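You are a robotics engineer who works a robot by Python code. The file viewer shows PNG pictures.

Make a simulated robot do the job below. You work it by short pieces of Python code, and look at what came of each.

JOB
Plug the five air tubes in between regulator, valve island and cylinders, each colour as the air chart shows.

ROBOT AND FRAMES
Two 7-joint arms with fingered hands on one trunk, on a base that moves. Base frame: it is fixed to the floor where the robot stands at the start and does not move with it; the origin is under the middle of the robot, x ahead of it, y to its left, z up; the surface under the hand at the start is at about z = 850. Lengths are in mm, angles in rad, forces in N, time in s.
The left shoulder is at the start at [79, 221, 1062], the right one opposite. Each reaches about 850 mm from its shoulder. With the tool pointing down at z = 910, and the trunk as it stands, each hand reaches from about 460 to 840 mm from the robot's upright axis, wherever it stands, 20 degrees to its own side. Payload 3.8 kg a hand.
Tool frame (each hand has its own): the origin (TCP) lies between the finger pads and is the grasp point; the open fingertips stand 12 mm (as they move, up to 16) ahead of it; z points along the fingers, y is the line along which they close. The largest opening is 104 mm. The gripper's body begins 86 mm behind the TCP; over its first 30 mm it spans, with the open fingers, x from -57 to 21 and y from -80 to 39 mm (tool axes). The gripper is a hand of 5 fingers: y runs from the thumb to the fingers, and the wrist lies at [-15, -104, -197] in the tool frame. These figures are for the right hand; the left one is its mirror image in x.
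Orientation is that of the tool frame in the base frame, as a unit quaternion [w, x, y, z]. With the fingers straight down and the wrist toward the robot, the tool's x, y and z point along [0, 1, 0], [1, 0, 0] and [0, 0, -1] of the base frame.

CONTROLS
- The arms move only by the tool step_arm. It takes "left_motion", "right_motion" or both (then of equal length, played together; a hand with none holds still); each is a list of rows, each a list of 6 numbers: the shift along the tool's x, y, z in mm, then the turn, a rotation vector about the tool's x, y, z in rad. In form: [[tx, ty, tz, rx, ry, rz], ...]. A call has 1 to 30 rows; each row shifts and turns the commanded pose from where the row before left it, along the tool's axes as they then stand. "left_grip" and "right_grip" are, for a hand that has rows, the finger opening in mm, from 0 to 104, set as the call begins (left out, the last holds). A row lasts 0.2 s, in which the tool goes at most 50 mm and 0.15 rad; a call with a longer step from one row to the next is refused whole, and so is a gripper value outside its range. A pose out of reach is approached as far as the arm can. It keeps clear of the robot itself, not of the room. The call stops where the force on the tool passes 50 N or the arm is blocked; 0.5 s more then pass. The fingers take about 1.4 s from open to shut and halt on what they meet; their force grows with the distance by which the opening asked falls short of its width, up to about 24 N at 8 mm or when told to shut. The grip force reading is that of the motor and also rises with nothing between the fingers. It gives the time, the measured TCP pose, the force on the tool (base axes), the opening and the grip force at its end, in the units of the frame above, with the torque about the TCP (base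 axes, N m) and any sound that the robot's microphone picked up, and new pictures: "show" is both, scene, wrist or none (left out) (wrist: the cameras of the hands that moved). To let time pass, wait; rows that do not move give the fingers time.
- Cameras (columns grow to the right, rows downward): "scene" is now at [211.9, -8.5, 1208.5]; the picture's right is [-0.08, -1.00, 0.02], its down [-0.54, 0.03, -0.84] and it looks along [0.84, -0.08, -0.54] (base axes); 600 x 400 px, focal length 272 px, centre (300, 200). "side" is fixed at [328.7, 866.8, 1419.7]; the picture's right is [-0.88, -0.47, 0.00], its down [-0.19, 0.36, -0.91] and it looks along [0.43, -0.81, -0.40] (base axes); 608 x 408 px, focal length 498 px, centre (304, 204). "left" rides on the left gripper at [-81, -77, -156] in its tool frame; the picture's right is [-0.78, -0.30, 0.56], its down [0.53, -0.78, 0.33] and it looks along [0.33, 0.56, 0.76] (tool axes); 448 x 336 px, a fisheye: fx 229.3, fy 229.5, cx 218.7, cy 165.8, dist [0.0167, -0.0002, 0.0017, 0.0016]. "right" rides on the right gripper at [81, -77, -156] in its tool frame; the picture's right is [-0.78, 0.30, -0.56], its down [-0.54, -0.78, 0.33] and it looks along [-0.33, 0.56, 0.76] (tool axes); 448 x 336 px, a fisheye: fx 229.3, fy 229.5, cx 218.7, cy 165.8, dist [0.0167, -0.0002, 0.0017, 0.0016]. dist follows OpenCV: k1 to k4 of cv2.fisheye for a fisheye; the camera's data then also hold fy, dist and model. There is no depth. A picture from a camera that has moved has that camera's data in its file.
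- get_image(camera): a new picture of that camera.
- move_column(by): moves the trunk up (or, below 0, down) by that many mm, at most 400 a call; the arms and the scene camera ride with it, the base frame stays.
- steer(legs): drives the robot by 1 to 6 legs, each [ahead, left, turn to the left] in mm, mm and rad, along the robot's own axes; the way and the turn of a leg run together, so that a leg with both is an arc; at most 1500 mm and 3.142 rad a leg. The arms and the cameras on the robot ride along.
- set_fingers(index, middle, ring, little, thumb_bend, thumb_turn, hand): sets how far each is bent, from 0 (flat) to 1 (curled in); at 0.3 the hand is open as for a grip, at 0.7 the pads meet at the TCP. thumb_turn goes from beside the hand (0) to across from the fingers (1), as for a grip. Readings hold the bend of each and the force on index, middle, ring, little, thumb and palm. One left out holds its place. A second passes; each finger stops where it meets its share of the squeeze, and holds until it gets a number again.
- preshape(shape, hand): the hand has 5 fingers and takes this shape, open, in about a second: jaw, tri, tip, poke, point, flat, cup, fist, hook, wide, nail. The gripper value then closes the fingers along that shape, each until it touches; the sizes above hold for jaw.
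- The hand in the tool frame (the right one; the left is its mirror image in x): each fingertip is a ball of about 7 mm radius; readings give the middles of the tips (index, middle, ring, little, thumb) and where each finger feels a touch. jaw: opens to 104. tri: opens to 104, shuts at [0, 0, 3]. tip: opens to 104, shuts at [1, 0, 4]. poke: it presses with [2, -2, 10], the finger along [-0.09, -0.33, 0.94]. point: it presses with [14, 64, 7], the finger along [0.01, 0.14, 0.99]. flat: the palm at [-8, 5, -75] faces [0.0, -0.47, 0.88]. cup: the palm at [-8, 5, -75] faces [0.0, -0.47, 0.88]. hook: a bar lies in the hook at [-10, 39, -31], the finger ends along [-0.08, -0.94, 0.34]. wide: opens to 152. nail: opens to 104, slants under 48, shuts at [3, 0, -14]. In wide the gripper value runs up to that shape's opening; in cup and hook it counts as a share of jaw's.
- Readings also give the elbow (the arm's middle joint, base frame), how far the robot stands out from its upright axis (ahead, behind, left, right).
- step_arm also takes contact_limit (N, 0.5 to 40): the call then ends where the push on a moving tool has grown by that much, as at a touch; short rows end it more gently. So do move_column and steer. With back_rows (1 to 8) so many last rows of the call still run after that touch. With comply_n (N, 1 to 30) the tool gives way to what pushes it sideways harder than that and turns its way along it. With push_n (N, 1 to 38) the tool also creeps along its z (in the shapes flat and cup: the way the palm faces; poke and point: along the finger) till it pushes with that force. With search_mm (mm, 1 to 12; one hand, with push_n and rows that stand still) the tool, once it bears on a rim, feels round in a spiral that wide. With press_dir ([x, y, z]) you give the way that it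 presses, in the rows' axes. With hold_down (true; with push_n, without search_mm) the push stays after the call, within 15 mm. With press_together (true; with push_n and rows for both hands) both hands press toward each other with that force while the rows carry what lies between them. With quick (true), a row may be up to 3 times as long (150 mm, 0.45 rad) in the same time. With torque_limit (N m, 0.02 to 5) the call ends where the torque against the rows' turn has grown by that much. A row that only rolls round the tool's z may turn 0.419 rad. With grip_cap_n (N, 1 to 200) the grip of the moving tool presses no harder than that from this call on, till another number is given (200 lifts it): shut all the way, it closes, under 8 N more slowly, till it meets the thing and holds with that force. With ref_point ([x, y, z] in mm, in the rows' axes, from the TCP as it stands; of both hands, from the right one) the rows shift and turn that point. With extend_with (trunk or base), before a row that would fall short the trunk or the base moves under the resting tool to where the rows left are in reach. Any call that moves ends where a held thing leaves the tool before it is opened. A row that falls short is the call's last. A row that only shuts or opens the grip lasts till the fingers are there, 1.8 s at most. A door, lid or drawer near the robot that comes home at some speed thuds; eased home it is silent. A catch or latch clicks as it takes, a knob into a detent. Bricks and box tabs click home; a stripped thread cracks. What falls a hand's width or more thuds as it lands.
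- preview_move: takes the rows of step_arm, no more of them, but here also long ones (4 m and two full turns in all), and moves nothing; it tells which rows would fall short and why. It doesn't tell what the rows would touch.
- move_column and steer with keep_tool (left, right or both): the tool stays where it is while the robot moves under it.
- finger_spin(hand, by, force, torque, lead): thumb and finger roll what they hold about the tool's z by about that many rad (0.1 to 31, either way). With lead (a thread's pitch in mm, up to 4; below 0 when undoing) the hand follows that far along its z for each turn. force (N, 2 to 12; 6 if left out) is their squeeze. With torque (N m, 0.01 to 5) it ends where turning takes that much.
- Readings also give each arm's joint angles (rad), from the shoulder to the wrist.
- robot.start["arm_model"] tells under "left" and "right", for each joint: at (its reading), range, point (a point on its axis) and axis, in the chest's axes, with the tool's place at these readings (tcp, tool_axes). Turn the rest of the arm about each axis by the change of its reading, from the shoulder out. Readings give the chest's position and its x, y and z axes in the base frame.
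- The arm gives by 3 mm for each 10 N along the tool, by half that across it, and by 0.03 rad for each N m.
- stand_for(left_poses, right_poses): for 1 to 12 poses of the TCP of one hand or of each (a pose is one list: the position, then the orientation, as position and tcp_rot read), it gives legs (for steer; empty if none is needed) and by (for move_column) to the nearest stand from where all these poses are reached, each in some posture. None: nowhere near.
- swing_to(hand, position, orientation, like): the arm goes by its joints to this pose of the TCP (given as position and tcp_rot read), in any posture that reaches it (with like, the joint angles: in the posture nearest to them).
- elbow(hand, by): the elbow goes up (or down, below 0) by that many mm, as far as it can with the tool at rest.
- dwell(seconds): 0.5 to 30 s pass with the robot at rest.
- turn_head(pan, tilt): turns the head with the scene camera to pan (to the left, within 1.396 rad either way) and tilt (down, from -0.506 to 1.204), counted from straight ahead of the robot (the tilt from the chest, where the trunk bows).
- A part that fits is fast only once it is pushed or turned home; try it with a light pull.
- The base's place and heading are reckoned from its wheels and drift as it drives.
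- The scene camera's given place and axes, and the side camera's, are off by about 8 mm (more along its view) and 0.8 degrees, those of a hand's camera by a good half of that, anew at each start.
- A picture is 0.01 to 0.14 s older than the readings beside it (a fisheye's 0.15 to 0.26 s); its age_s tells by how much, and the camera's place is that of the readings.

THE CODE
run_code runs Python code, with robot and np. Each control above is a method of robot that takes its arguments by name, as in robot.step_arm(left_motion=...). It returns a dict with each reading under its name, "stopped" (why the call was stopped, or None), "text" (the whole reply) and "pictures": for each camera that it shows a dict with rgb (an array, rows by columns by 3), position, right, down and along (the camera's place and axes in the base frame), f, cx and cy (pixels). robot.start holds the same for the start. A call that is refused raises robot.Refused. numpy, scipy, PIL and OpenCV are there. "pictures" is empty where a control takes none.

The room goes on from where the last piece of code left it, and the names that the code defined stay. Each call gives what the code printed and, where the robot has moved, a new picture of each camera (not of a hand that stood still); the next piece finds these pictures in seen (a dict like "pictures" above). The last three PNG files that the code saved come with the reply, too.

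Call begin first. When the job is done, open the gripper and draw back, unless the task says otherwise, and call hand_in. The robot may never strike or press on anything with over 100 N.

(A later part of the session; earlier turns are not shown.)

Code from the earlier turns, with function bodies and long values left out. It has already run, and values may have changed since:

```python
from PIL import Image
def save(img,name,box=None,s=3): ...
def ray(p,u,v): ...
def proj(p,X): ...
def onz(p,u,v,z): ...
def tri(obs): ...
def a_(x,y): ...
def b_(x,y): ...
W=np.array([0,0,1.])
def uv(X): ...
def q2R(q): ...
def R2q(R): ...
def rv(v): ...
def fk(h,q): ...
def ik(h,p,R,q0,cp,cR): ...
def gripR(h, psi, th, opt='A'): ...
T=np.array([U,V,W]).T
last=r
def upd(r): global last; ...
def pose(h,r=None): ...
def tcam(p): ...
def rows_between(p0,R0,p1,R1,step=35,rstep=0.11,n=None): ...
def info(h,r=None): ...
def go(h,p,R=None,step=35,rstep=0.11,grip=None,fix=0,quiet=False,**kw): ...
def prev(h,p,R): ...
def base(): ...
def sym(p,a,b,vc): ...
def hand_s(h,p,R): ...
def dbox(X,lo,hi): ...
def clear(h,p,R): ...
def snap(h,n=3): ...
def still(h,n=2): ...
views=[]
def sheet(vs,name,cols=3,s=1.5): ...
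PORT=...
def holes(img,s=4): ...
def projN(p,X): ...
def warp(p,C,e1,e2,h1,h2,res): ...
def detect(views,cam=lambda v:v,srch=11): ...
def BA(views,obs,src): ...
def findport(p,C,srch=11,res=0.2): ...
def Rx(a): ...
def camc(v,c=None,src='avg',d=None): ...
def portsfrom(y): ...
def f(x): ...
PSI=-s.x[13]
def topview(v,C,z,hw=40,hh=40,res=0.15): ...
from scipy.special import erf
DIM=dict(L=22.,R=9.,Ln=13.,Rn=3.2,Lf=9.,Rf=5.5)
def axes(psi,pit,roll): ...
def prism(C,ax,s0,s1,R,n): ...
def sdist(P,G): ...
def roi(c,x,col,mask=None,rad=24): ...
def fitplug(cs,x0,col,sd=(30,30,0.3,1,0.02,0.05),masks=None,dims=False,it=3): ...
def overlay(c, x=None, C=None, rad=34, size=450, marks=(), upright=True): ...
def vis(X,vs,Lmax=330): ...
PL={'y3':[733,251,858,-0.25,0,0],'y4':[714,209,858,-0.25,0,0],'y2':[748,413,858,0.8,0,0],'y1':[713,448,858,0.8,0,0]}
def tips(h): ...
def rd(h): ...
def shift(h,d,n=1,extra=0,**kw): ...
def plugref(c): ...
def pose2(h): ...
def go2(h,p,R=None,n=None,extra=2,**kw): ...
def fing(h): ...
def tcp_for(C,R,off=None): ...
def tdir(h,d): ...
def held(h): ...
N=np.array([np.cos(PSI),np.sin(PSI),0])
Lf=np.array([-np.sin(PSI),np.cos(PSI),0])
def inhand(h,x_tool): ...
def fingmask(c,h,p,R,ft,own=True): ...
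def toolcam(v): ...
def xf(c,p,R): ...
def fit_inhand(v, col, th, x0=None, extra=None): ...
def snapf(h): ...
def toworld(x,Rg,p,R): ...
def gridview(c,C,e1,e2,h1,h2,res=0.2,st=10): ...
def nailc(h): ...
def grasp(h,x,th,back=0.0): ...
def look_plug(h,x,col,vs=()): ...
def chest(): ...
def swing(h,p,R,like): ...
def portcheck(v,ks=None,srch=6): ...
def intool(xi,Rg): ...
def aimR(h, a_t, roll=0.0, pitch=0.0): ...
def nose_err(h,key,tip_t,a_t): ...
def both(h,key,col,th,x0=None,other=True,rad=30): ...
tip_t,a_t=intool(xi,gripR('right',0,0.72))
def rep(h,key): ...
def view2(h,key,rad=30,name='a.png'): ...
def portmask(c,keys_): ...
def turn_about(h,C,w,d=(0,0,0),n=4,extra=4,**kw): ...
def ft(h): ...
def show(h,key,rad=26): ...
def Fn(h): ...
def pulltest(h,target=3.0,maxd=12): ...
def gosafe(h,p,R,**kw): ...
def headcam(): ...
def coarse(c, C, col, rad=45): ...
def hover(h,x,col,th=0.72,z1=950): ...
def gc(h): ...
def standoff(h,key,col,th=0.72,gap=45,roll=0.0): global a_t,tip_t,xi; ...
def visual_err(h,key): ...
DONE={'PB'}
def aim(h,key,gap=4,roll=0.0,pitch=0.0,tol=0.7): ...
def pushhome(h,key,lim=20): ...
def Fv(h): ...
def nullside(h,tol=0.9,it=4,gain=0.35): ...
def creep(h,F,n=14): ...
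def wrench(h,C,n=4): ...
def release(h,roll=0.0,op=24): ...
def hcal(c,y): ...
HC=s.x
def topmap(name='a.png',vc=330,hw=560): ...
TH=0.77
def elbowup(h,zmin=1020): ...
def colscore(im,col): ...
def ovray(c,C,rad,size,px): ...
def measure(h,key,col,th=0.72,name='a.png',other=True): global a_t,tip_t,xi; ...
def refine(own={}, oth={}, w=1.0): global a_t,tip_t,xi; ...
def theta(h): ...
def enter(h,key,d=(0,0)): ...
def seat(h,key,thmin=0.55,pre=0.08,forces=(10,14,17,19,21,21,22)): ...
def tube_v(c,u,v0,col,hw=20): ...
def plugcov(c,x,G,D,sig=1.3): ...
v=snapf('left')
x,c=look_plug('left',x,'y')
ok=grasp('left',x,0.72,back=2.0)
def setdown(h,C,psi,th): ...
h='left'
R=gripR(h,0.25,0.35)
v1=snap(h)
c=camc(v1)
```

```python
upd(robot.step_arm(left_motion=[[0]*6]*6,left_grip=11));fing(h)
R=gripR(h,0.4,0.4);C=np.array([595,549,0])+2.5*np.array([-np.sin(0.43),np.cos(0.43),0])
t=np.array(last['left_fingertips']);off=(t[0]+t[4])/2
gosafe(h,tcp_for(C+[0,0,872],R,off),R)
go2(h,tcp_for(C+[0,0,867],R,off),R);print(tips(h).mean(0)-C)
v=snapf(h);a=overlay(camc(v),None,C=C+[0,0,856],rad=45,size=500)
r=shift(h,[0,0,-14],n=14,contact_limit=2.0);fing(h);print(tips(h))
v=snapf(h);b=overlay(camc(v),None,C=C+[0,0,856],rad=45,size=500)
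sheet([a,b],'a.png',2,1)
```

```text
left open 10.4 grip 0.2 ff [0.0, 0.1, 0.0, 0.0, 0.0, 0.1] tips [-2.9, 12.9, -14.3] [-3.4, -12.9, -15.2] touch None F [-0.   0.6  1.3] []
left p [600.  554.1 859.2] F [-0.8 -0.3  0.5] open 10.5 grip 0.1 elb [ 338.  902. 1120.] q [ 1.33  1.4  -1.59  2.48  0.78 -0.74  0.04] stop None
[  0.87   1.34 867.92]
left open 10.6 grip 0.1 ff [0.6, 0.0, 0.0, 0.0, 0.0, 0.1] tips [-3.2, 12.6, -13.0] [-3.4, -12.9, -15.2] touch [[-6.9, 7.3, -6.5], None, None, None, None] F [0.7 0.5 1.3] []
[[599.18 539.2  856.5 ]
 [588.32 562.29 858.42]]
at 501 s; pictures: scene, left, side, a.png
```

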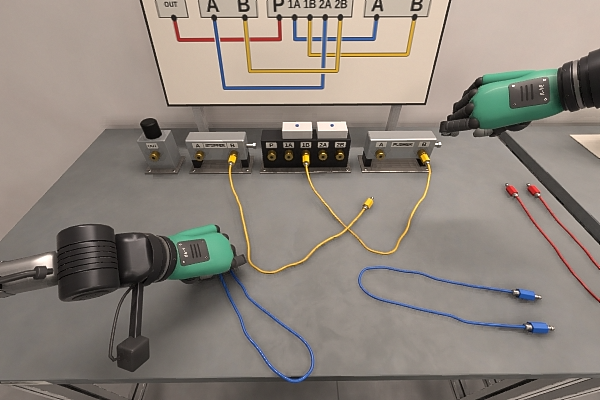

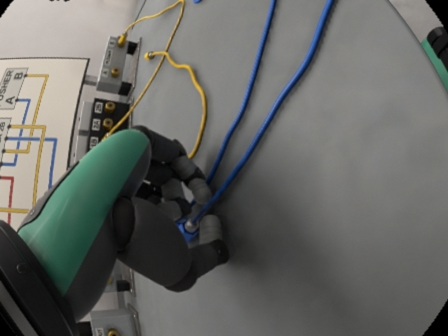

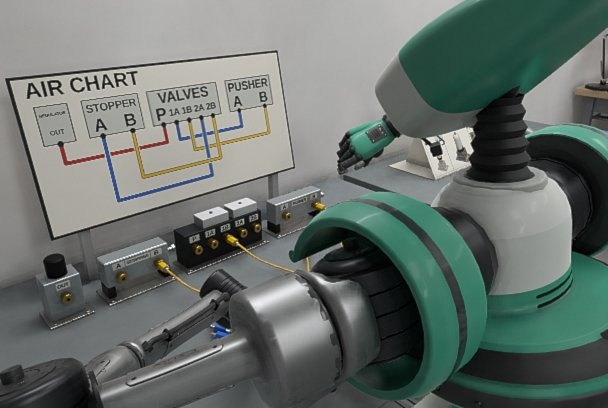

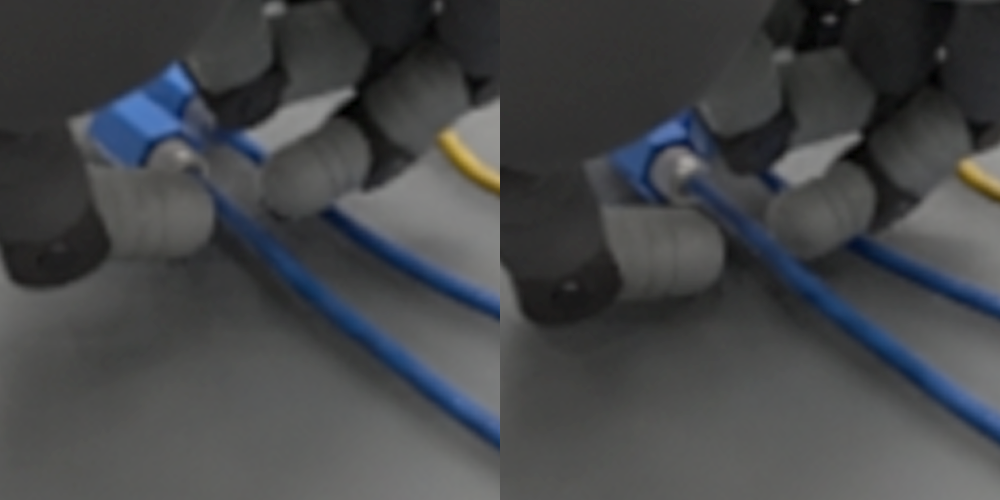

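```python
r=upd(robot.step_arm(left_motion=[[0]*6]*6,left_grip=0,grip_cap_n=8));fing(h)
shift(h,[0,0,5],n=2)
p,R=pose(h);go(h,p+[5,85,2],gripR(h,0.3,0.4),step=8)
upd(robot.step_arm(left_motion=[[0]*6]*7,left_grip=27))
shift(h,[10,0,45],n=4)
gosafe('left',[720,780,1020],gripR('left',-0.2,0.7))
hc=topmap()
```

```text
left open 0.2 grip 8.3 ff [0.4, 0.0, 0.0, 0.0, 0.0, 0.0] tips [-3.9, 4.6, -12.4] [-3.1, -8.0, -15.1] touch [[-7.9, 8.2, -6.0], None, None, None, None] F [-0.   0.6  2.9] []
left p [606.8 637.8 854.5] F [0.3 0.6 0.8] open 0.2 grip 8.4 elb [ 272.  912. 1145.] q [ 1.31  1.64 -1.57  2.36  1.35 -0.53 -0.68] stop None
left p [ 721.7  780.6 1019.3] F [-0.1 -0.8 -0.3] open 26.9 grip 0.1 elb [ 302.  912. 1150.] q [ 1.54  1.54 -1.31  1.64  2.37 -1.17 -2.05] stop None
at 512 s; pictures: scene, left, side, a.png
```

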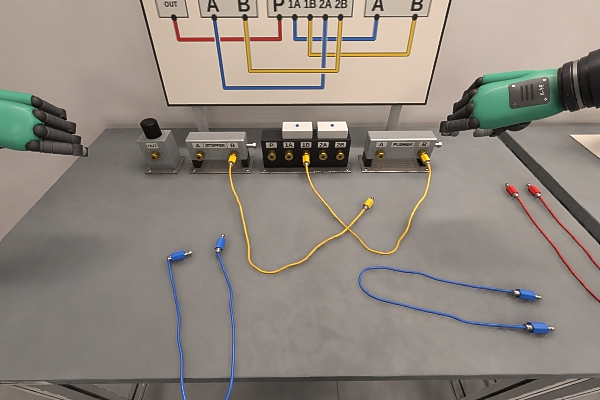

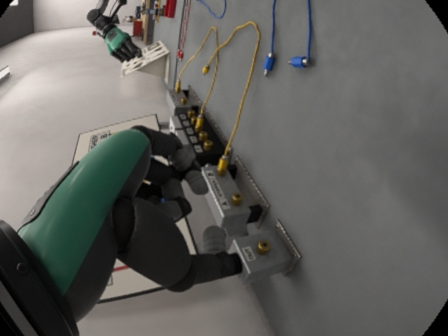

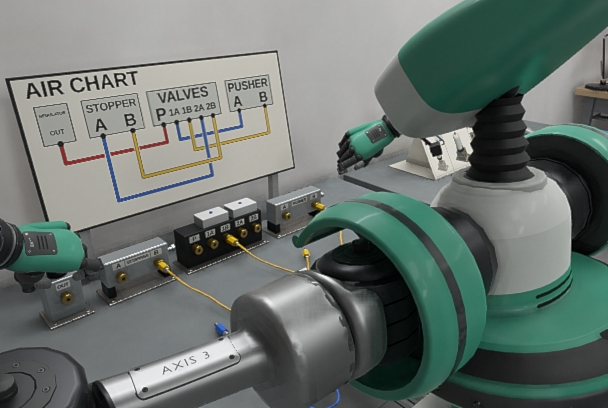

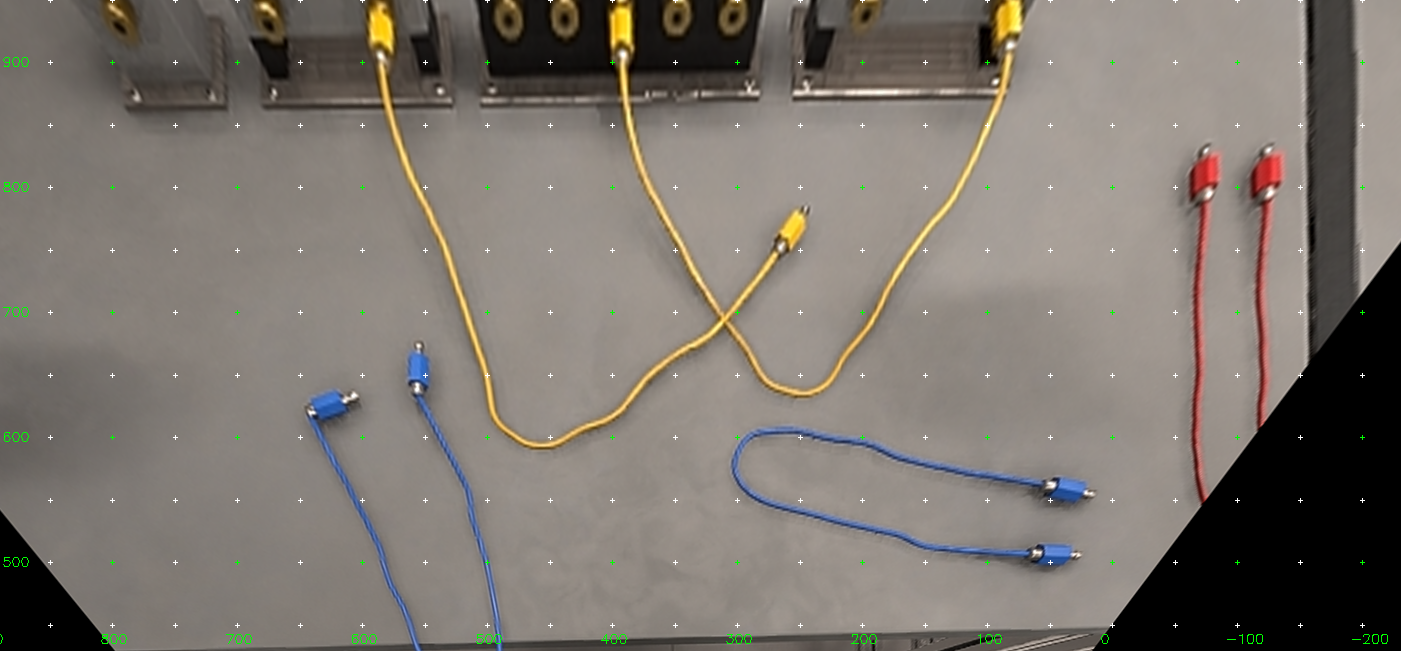

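```python
h='right'
upd(robot.step_arm(right_motion=[[0]*6]*4,right_grip=27))
gosafe(h,[700,400,1000],gripR(h,0.1,0.7))
print(prev(h,tcp_for([653,555,860],gripR(h,0,TH),nailc(h)),gripR(h,0,TH))['text'][:300])
x=hover(h,np.array([653,555,857.3,0.0,0,0]),'b',TH)
```

```text
right p [ 701.1  400.6 1000.1] F [ 0.5 -0.1  0.2] open 27.7 grip 0.1 elb [ 475.   -1. 1061.] q [ 1.26  0.75 -1.06  2.13  1.11 -1.03 -0.61] stop None
every row is in reach
right fingertips at the last pose, as now bent (base frame): [[819.0, 297.0, 861.0], [796.0, 279.0, 892.0], [800.0, 274.0, 909.0], [802.0, 272.0, 922.0], [802.0, 257.0, 861.0]]
right p [666.2 554.6 941.5] F [ 0.1 -0.5  0.3] open 27.7 grip 0.0 elb [ 518.  129. 1013.] q [ 1.2   0.26 -1.31  1.97  0.48 -1.15 -0.2 ] stop None
port offsets (v,z) {}
far [653.08 556.83 857.3   -0.03   0.     0.16] 0.135
right p [663.  556.1 878.2] F [-0.5 -0.1  0.9] open 27.7 grip 0.1 elb [496. 131. 985.] q [ 1.09  0.26 -1.39  1.92  0.31 -1.07 -0.15] stop None
plug [652.23 556.82 857.29  -0.04  -0.     0.02] 0.18
at 519 s; pictures: scene, right, side, a.png
```

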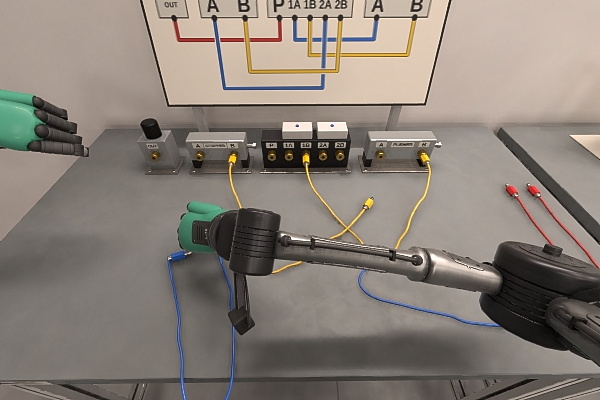

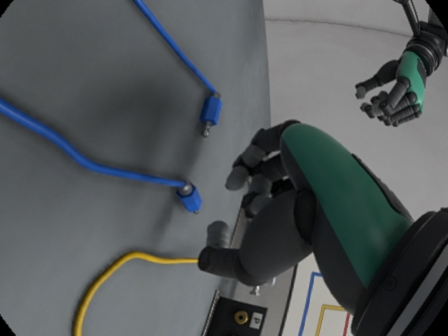

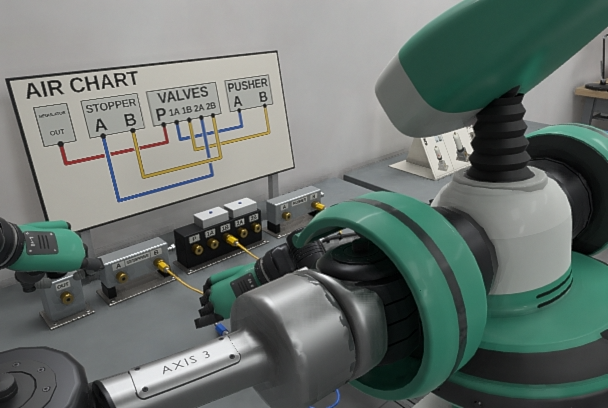

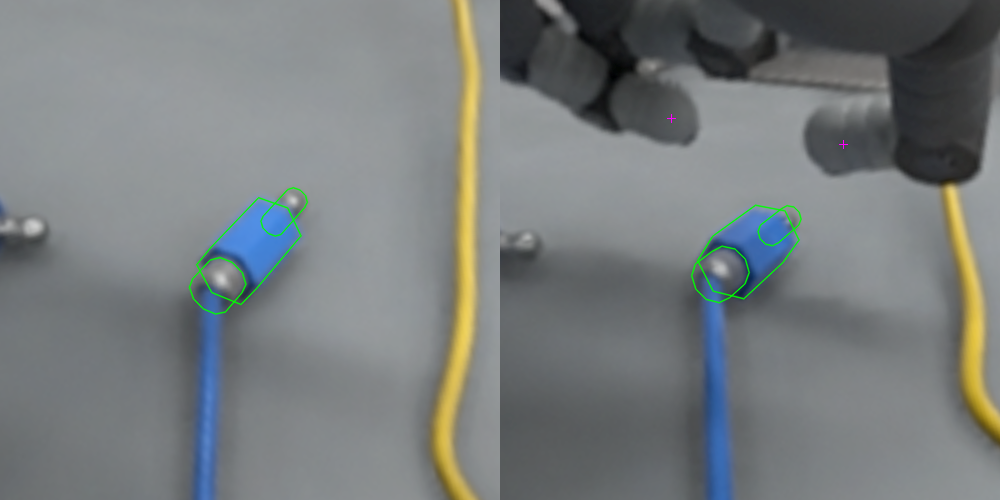

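```python
elbowup(h,1030)
x,c=look_plug(h,x,'b')
ok=grasp(h,x,TH,back=3.0);print(ok)
if ok:
    shift(h,W*35,n=5)
    R=gripR(h,-0.1,TH)
    gosafe(h,tcp_for([720,450,925],R,gc(h)),R,step=12);fing(h)
    R=rv(N*0.4)@gripR(h,PSI,TH)
    gosafe(h,tcp_for([770,354,915],R,gc(h)),R,step=12,rstep=0.05);fing(h)
    gosafe('left',[830,560,1015],gripR('left',-0.55,0.95))
    standoff(h,'A2','b',TH,gap=50,roll=0.4)
```

```text
right p [662.7 557.  879.8] F [ 0.5 -0.5  0.1] open 27.7 grip 0.0 elb [ 528.  126. 1037.] q [ 1.31  0.27 -1.58  1.92  0.36 -1.01  0.07] stop None
plug [651.41 557.45 857.3   -0.05  -0.     0.01] 0.204
err [-0.5  -0.05  0.6 ]
right open 27.0 grip 0.0 ff [1.4, 0.0, 0.1, 0.0, 1.1, 0.0] tips [1.4, 21.0, -13.4] [2.0, -20.3, -14.6] touch [[5.7, 17.3, -6.4], None, None, None, [7.8, -15.6, -7.8]] F [-0.6  0.3  2.4] []
[857.85 858.5 ] stopped in row 11 (right hand): the force on the tool changed by as much as was asked; the commanded pose now lies on the row's line, as far along as the tool got
right open 11.2 grip 4.9 ff [6.5, 0.0, 0.1, 0.0, 5.9, 0.0] tips [4.3, 12.2, -14.0] [3.5, -13.6, -15.1] touch [[2.5, 7.5, -11.1], None, None, None, [3.3, -9.4, -12.1]] F [-0.1  0.2  1.3] []
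right open 10.8 grip 3.3 ff [3.5, 0.0, 0.0, 0.0, 3.6, 0.0] tips [2.2, 12.1, -12.8] [2.8, -15.3, -15.4] touch [[3.0, 6.7, -12.6], None, None, None, [3.9, -9.0, -11.4]] F [-0.5  0.   0.6] []
right open 9.8 grip 10.4 ff [10.0, 0.0, 0.0, 0.1, 9.8, 0.0] tips [3.8, 10.9, -14.4] [2.9, -13.2, -14.8] touch [[3.1, 6.4, -13.6], None, None, None, [2.6, -9.0, -11.6]] F [ 0.4  0.3 -0.7] []
True
right p [731.1 450.3 917.9] F [-0.8 -0.7 -0.4] open 9.9 grip 10.5 elb [ 510.   43. 1067.] q [ 1.39  0.58 -1.48  1.99  0.59 -0.9  -0.1 ] stop None
right open 9.9 grip 10.5 ff [9.8, 0.0, 0.0, 0.0, 9.2, 0.1] tips [3.8, 10.9, -14.4] [4.3, -13.9, -15.4] touch [[4.3, 6.1, -13.0], None, None, None, [4.6, -8.8, -13.2]] F [-0.8 -0.7 -0.4] []
right p [779.7 358.5 911.3] F [ 0.1  0.3 -1.1] open 9.0 grip 10.4 elb [ 455.  -41. 1111.] q [ 1.55  0.93 -1.78  1.86  1.05  0.   -0.42] stop None
right open 9.0 grip 10.4 ff [9.3, 0.0, 0.0, 0.1, 9.0, 0.0] tips [2.8, 10.8, -14.4] [4.3, -13.9, -15.4] touch [[2.7, 6.5, -13.1], None, None, None, [4.1, -8.8, -11.7]] F [ 0.1  0.3 -1.1] []
left p [ 831.4  560.7 1017. ] F [0.4 1.  0.2] open 26.9 grip 0.1 elb [ 452.  842. 1118.] q [ 1.51  0.97 -1.29  1.44  2.35 -1.   -2.24] stop None
right p [810.  355.5 894. ] F [ 0.8 -0.4 -0.9] open 9.0 grip 10.7 elb [ 481.  -21. 1131.] q [ 1.68  0.83 -1.96  1.72  1.05  0.13 -0.32] stop None
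right open 9.0 grip 10.7 ff [10.8, 0.0, 0.1, 0.1, 10.7, 0.1] tips [2.8, 10.8, -14.4] [2.5, -14.3, -14.8] touch [[3.3, 6.2, -12.5], None, None, None, [3.5, -9.4, -12.1]] F [ 0.8 -0.4 -0.9] []
inhand [-8.71 -1.74  6.42 -0.03  0.15  0.19] 0.115 [-12.07  -1.75   8.64]
port offsets (v,z) {'P': array([-1., -1.])}
at 541 s; pictures: scene, right, left, side, a.png
```

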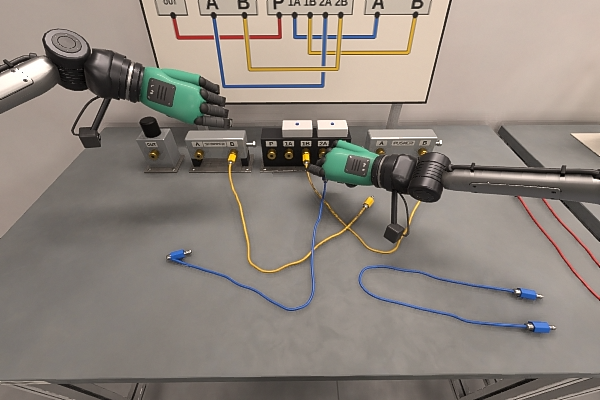

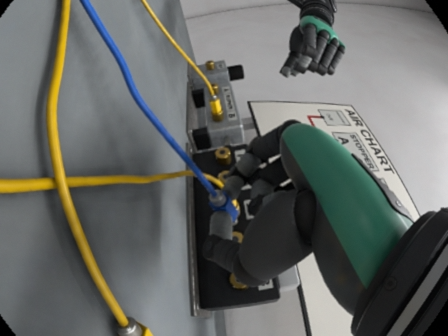

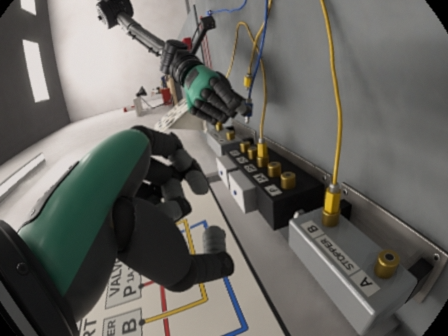

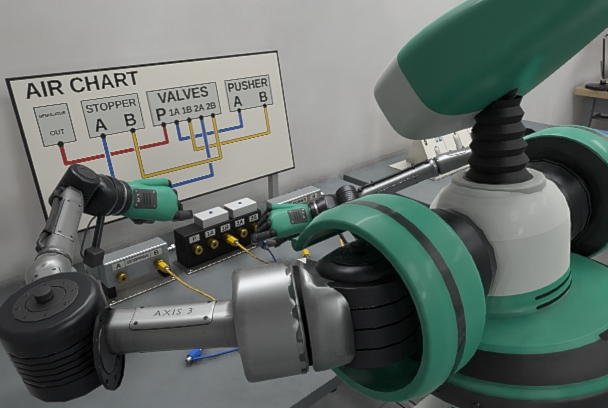

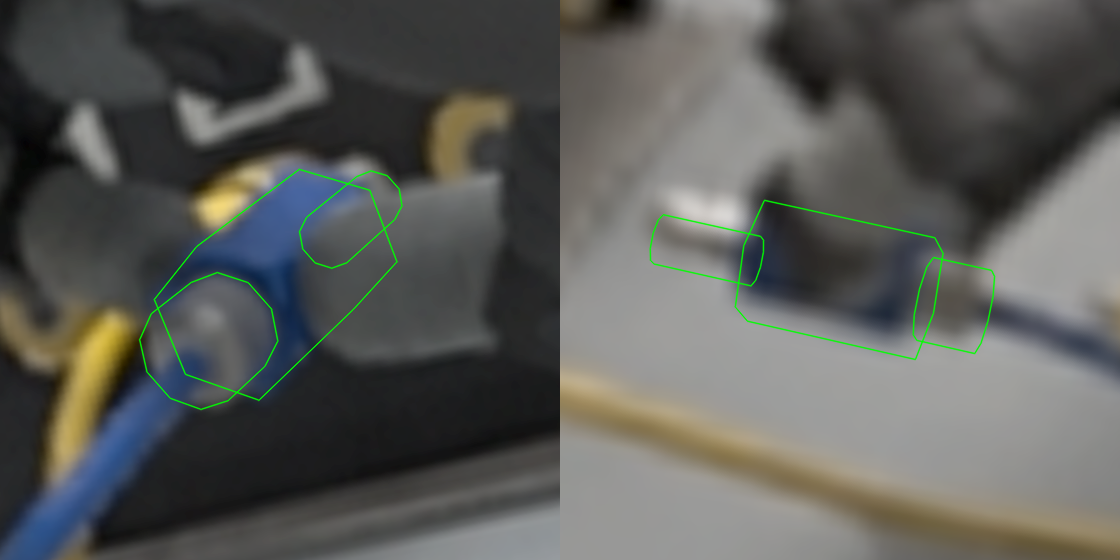

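```python
refine(own={'nose':(358,186),'tail':(197,355)},oth={'nose':(97,219),'tail':(423,309)},w=1.5)
upd(robot.elbow(hand='right',by=-90));info('right');fing('right')
```

```text
refined [-8.81 -1.34  7.01  0.04  0.17  0.29]
right p [808.8 355.5 895. ] F [-0.7  0.8 -0.8] open 9.0 grip 10.6 elb [ 457.  -26. 1063.] q [ 1.29  0.87 -1.48  1.71 -1.14  0.15  1.65] stop None
right open 9.0 grip 10.6 ff [10.6, 0.0, 0.1, 0.1, 10.5, 0.0] tips [2.8, 10.8, -14.4] [2.5, -14.3, -14.8] touch [[3.0, 5.8, -13.1], None, None, None, [2.9, -8.6, -12.0]] F [-0.7  0.8 -0.8] []
at 543 s; pictures: scene, side, b.png
```

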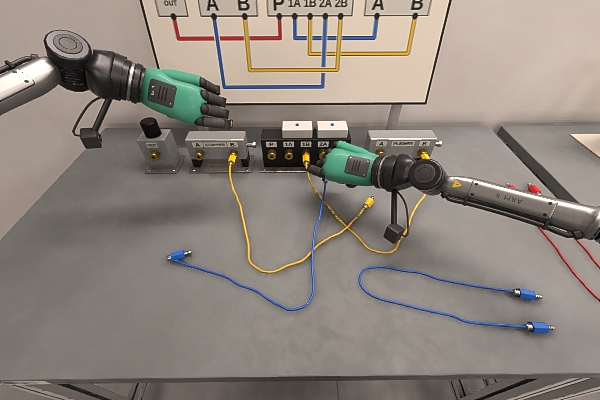

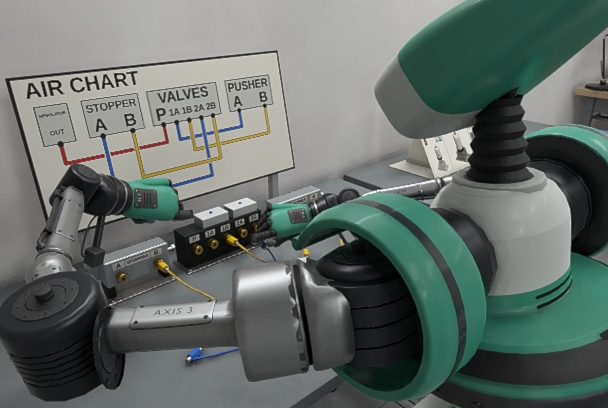

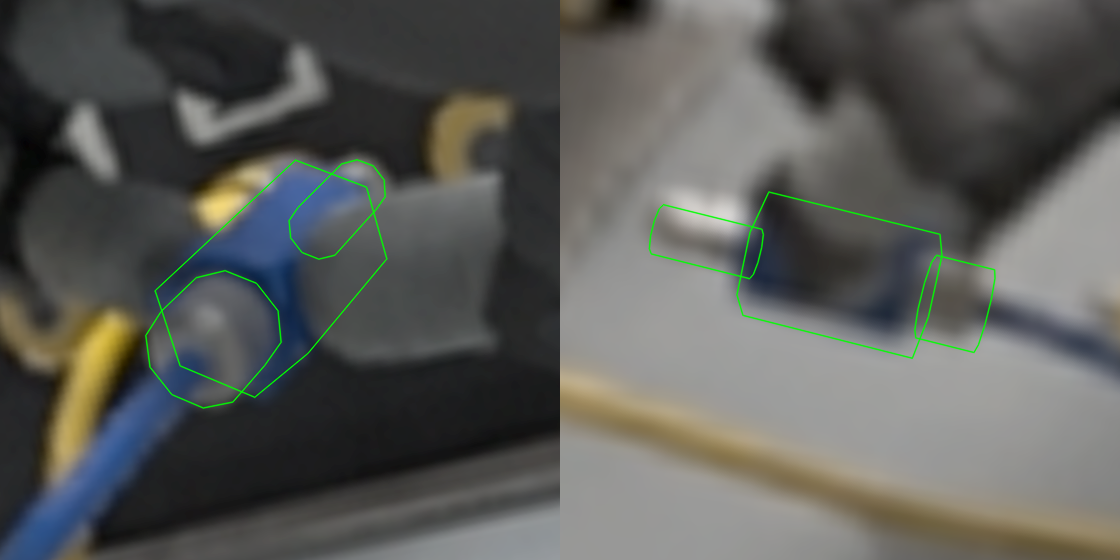

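```python
def aim(h,key,gap=4,roll=0.0,pitch=0.0,tol=0.7):
    R=aimR(h,a_t,roll,pitch)
    go2(h,PORT[key]-N*(gap+32)-R@tip_t,R,extra=1)
    r=go2(h,PORT[key]-N*(gap+12)-R@tip_t,R,n=5,extra=3,contact_limit=3)
    if r['stopped']: print(r['stopped']);fing(h);return
    for stp in [5,4,3,0,0]:
        e=visual_err(h,key)
        if stp==0 and np.hypot(e[1],e[2])<tol: break
        adv=min(stp,max(-e[0]-gap,0)) if stp else 0
        r=shift(h,N*adv-(e[1]*Lf+e[2]*W)*(0.8 if stp else 0.6),n=2,extra=3,contact_limit=3)
        if r['stopped']: print(r['stopped']);fing(h);return
    else: e=visual_err(h,key)
    info(h);fing(h);return e
aim('right','A2',roll=0.4);view2('right','A2')
```

```text
vis err [-17.55   1.19   0.52] axis [0. 0.] off [ 0.  -0.3 -0.5] ['P', 'A1']
vis err [-12.79  -0.36   0.65] axis [0. 0.] off [ 0.   0.1 -0.6] ['P', 'A1']
vis err [-8.12  0.28  0.39] axis [0. 0.] off [ 0.   0.  -0.1] ['P', 'A1']
vis err [-5.65  0.27 -0.61] axis [0. 0.] off [ 0.   0.7 -0.7] ['P', 'A1']
right p [848.8 360.1 891.7] F [-0.6 -0.2  0.5] open 9.0 grip 10.4 elb [ 482.    8. 1056.] q [ 1.3   0.71 -1.37  1.43 -1.    0.44  1.6 ] stop None
right open 9.0 grip 10.4 ff [10.5, 0.1, 0.0, 0.0, 10.5, 0.0] tips [2.8, 10.8, -14.4] [2.5, -14.3, -14.8] touch [[2.9, 5.4, -12.7], None, None, None, [3.1, -9.3, -11.8]] F [-0.6 -0.2  0.5] []
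at 550 s; pictures: scene, right, side, a.png
```

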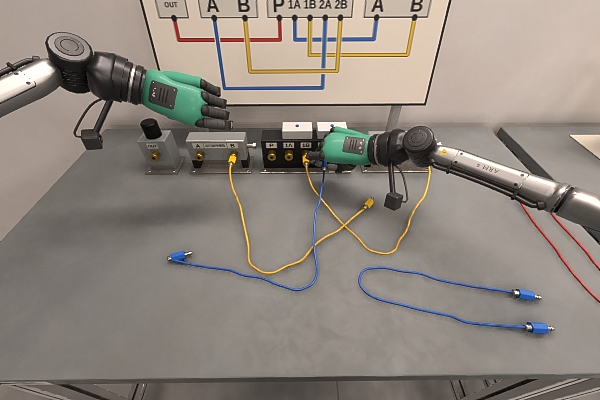

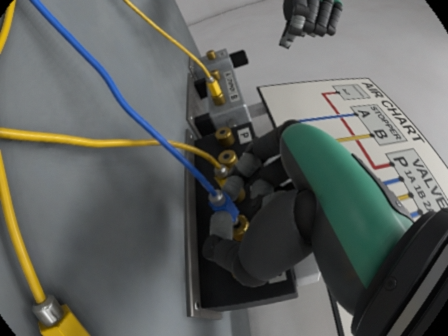

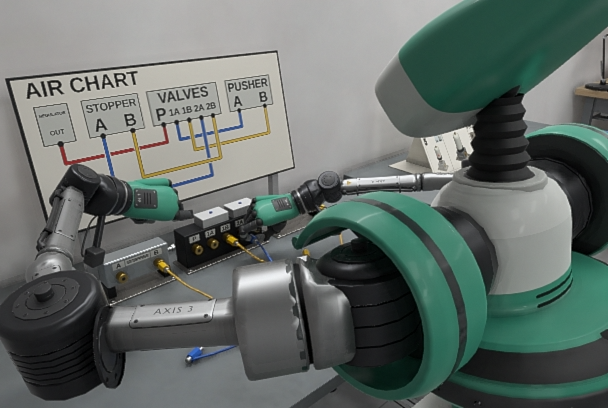

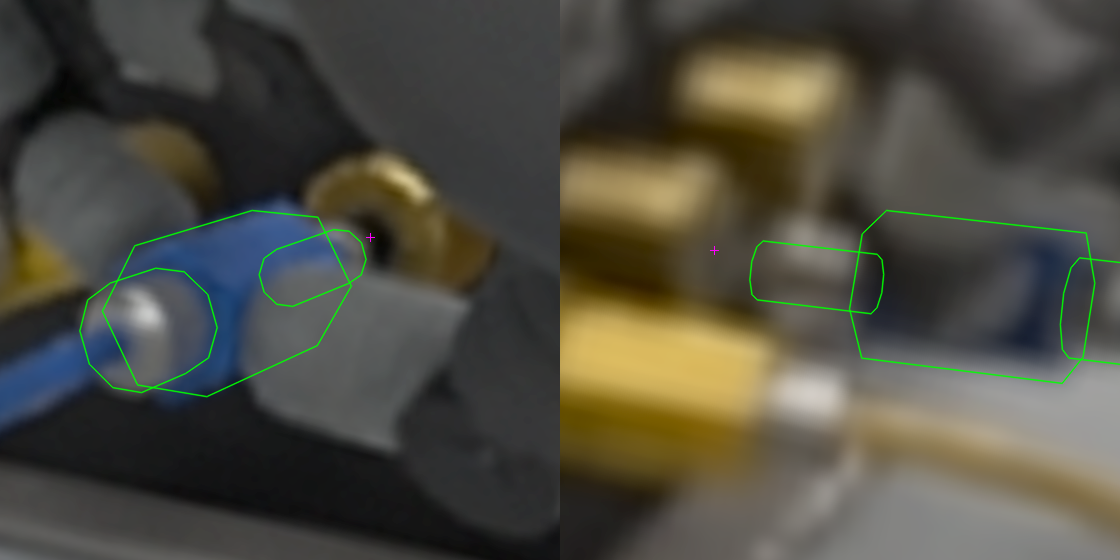

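```python
def seat(h,key,roll=0.0,thmin=0.58,pre=0.08,forces=(10,14,17,19,21,21,22)):
    C=PORT[key]+N*4;sg=1 if h=='right' else -1;Q=rv(N*roll);L2,W2=Q@Lf,Q@W;B=np.array([N,L2,W2])
    if pre: r=turn_about(h,PORT[key]-N*6,W2*pre*sg,n=3,extra=3);ft(h)
    for Fp in forces:
        r=upd(robot.step_arm(**{h+'_motion':[[0]*6]*9},push_n=Fp,press_dir=tdir(h,N)));ft(h)
        if 'snap' in r['text']: return True
        ff=last[h+'_finger forces']
        if max(ff[1:4]+ff[5:])>1.0 or not held(h) or r['stopped']: print('check',ff,r['stopped']);fing(h);return False
        if (tips(h).mean(0)-PORT[key])@N>-8: print('fingers near the port');return False
        Fs=[];Ms=[]
        for i in range(3):
            r=still(h,2)
            if 'snap' in r['text']: print('snap');return True
            Fs.append(T.T@np.array(last.get(h+'_mean force',last[h+'_wrist_force'])));Ms.append(T.T@np.array(last[h+'_wrist_torque']))
        Fw=np.mean(Fs,0);F=B@Fw;M=B@(np.mean(Ms,0)*1000+np.cross(pose(h)[0]-C,Fw));print('  F',F.round(1),'M',M.round(0),'th',round(theta(h),2))
        wy=np.clip(M[1]/2500,-0.04,min(0.04,max(theta(h)-thmin,0)));wz=np.clip(M[2]/1800,-0.06,0.06)
        d=np.clip(F[1:]*0.2,-0.8,0.8)
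        r=turn_about(h,C,L2*wy+W2*wz,d=d[0]*L2+d[1]*W2,n=3,extra=3)
        if 'snap' in r['text']: ft(h);return True
    return False
dep=enter('right','A2',(0,0));fing('right')
if dep>2.5: ok=seat('right','A2',0.4);print(ok);fing('right')
show('right','A2')
```

```text
nose [ 5.   0.9 -1.7] F [-2.7 -0.2 -1.5] open 6.6 ff [22.5, 0.0, 0.0, 0.0, 22.8, 0.0] ["stopped in row 12 (right hand): the force on the tool changed by as much as was asked; the commanded pose now lies on the row's line, as far along as the tool got"]
F [-3.1  0.1 -1.6] M [ 0.02 -0.   -0.02] ff 22.0 23.0 mid [848.6 354.  900.2] []
right open 6.6 grip 24.4 ff [22.0, 0.0, 0.0, 0.0, 23.0, 0.0] tips [4.2, 9.7, -12.9] [2.2, -12.8, -15.1] touch [[1.8, 5.5, -10.8], None, None, None, [0.6, -9.1, -10.7]] F [-3.1 -0.3 -1.4] []
F [-3.3  0.8 -1.1] M [-0.02 -0.01 -0.04] ff 22.3 22.4 mid [848.6 353.1 898.3] []
F [-7.2  0.3 -1. ] M [-0.03 -0.02 -0.02] ff 23.0 25.0 mid [851.3 352.8 898.3] []
  F [-8.8  1.  -0.6] M [-31.  32. -10.] th 0.59
F [-11.8   1.3  -0.2] M [-0.01 -0.07 -0.04] ff 22.7 28.0 mid [853.1 354.7 899.5] []
  F [-12.    0.4  -0.4] M [ 15.  40. -12.] th 0.58
F [-13.2   0.3  -1.1] M [-0.02 -0.07 -0.09] ff 24.2 29.2 mid [857.  353.2 900.3] ['heard: snap']
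True
right open 8.4 grip 23.2 ff [24.2, 0.0, 0.0, 0.0, 29.2, 0.0] tips [5.4, 10.3, -14.1] [5.5, -13.5, -16.3] touch [[2.2, 4.5, -12.5], None, None, None, [4.8, -9.4, -11.8]] F [-15.    0.7  -0.4] ['heard: snap']
at 568 s; pictures: scene, right, side, a.png
```

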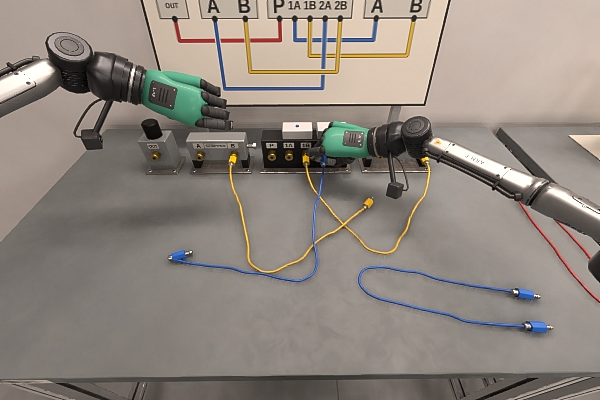

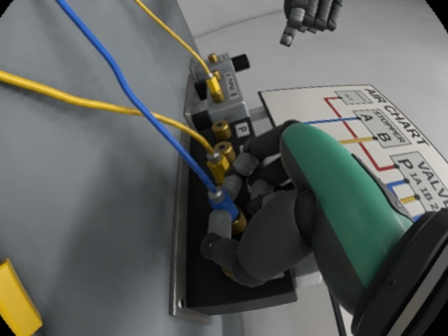

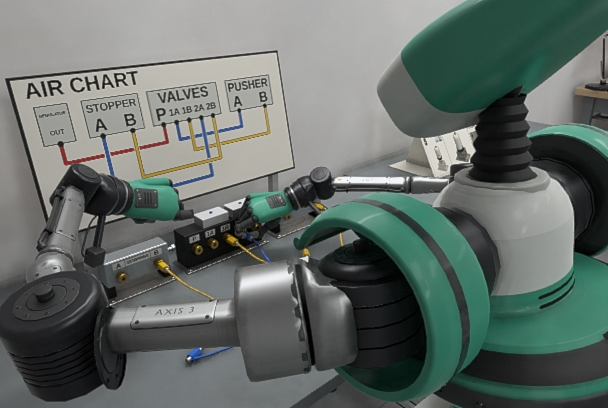

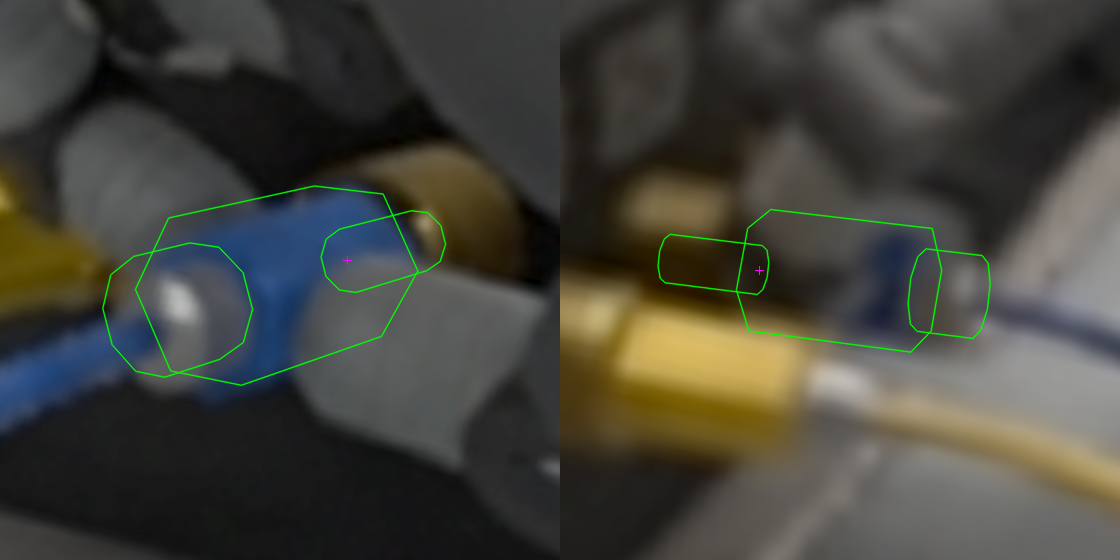

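```python
def release(h,roll=0.0,op=23):
    upd(robot.step_arm(**{h+'_motion':[[0]*6]*7,h+'_grip':op}));fing(h)
    up=rv(N*roll)@W
    r=shift(h,up*5-N*6,n=4,contact_limit=4)
    if r['stopped']: fing(h);return False
    r=shift(h,up*18-N*6,n=6,contact_limit=4);ft(h)
    if r['stopped']: fing(h);return False
    go(h,pose(h)[0]+W*45-N*40);return True
ok=pulltest('right',maxd=14)
if ok and release('right',0.4):
    DONE.add('A2')
    upd(robot.step_arm(right_motion=[[0]*6]*3,right_grip=28))
    hc=hcal(snap('scene'),HC)
    x=np.array([765,256,857.3,-0.62,0,0])
    x=hover('right',x,'y',TH)
```

```text
back 2.5 F -11.8; back 5.0 F -9.5; back 7.5 F -4.5; back 9.9 F -0.9; back 11.3 F 1.2; back 12.1 F 2.5; back 12.8 F 3.0; HOLDS
F [ 3.   3.  -4.1] M [0.01 0.07 0.01] ff 21.4 26.2 mid [857.5 353.2 898.8] []
right open 23.7 grip 0.0 ff [0.1, 0.1, 0.0, 0.0, 0.0, 0.1] tips [1.7, 19.5, -14.4] [2.3, -18.4, -15.1] touch None F [ 0.6  0.1 -0.1] []
F [-0.1  0.1 -0.1] M [0.   0.02 0.03] ff 0.1 0.0 mid [843.2 344.1 924.6] []
right p [813.7 347.2 959.4] F [ 0.3  0.2 -0.1] open 23.7 grip 0.0 elb [ 465.  -26. 1090.] q [ 1.4   0.86 -1.37  1.64 -1.02  0.5   1.72] stop None
right p [773.8 248.9 941.1] F [-0.2  0.1  0.4] open 28.2 grip 0.1 elb [ 429.  -26. 1016.] q [ 0.96  0.84 -0.92  2.11 -2.69  1.19  3.02] stop None
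port offsets (v,z) {'P': array([-0.4, -0.6]), 'A1': array([-0.6, -0.6]), 'B2': array([-0.6, -0.4]), 'PA': array([ 0.2, -0.6])}
far [760.54 259.58 857.3   -0.63  -0.     0.  ] 0.109
right p [770.2 253.8 877.8] F [-0.6 -0.6  0.5] open 28.2 grip 0.0 elb [409. -13. 978.] q [ 0.76  0.78 -0.88  2.06 -2.86  1.11  3.01] stop None
plug [760.66 260.1  857.3   -0.61  -0.01   0.08] 0.128
at 589 s; pictures: scene, right, side, a.png
```

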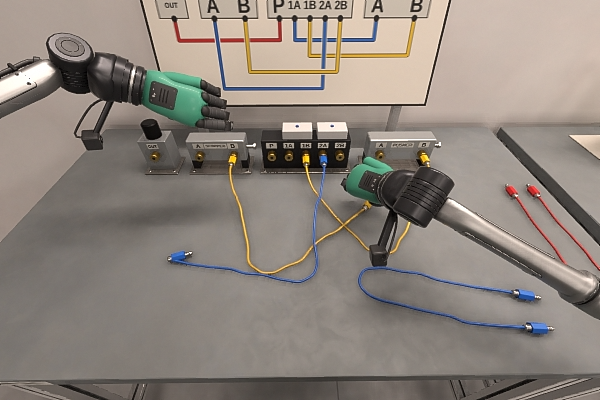

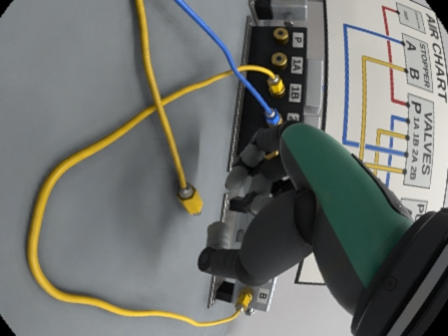

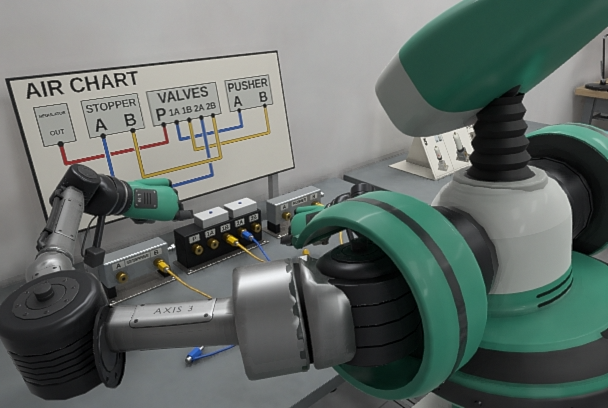

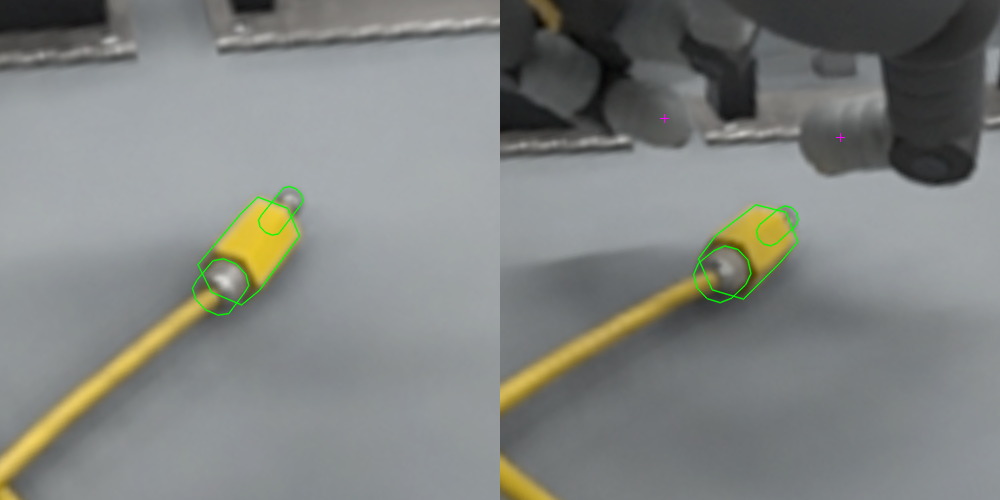

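```python
def unwind(h,p,R,q0=None):
    q0=np.array([1.25,1.0,-1.2,1.9,1.2,-0.9,-0.8]) if q0 is None else np.array(q0)
    q,e,pts=ik(h,np.array(p,float),R,q0,*chest());print(q,e,pts[3]);assert e<1
    return swing(h,p,R,q)
h='right';R=gripR(h,-0.3,0.75)
gosafe(h,[750,230,960],R);gosafe(h,[700,200,1070],R)
unwind(h,[700,200,1070],R)
x=hover('right',x,'y',TH)
```

```text
right p [748.1 229.9 960.2] F [ 0.3  1.  -0.3] open 28.2 grip 0.0 elb [ 376.  -59. 1020.] q [ 0.75  1.   -0.61  2.18 -2.25  0.99  2.54] stop None
right p [ 701.2  200.2 1069.6] F [-0.6  0.3 -0.8] open 28.2 grip 0.0 elb [ 365.  -91. 1074.] q [ 0.89  1.18 -0.41  2.31 -1.92  1.17  2.56] stop None
[ 1.41  1.37 -0.99  2.32  1.32 -0.96 -0.5 ] 0.0010800537060457068 [ 342.85 -103.63 1138.86]
right p [ 700.2  199.7 1070.9] F [ 0.4  0.5 -0.3] open 28.2 grip 0.1 elb [ 343. -103. 1137.] q [ 1.37  1.37 -0.94  2.33  1.31 -0.97 -0.5 ] stop None
right p [769.4 254.2 942.3] F [ 0.1 -0.4 -0.2] open 28.2 grip 0.1 elb [ 435.  -39. 1062.] q [ 1.18  0.92 -1.17  2.12  0.5  -1.13  0.03] stop None
port offsets (v,z) {'P': array([-0.6, -0.4]), 'A1': array([-0.8, -0.6]), 'B2': array([-1. , -0.8]), 'PA': array([-0.2, -0.8])}
far [760.24 259.28 857.3   -0.63  -0.    -0.  ] 0.116
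right p [769.9 251.7 877.1] F [ 0.7  0.6 -0.2] open 28.2 grip 0.0 elb [ 427.  -35. 1033.] q [ 1.06  0.9  -1.23  2.06  0.32 -1.04  0.1 ] stop None
plug [761.78 259.35 857.31  -0.62  -0.     0.05] 0.156
at 600 s; pictures: scene, side, a.png
```

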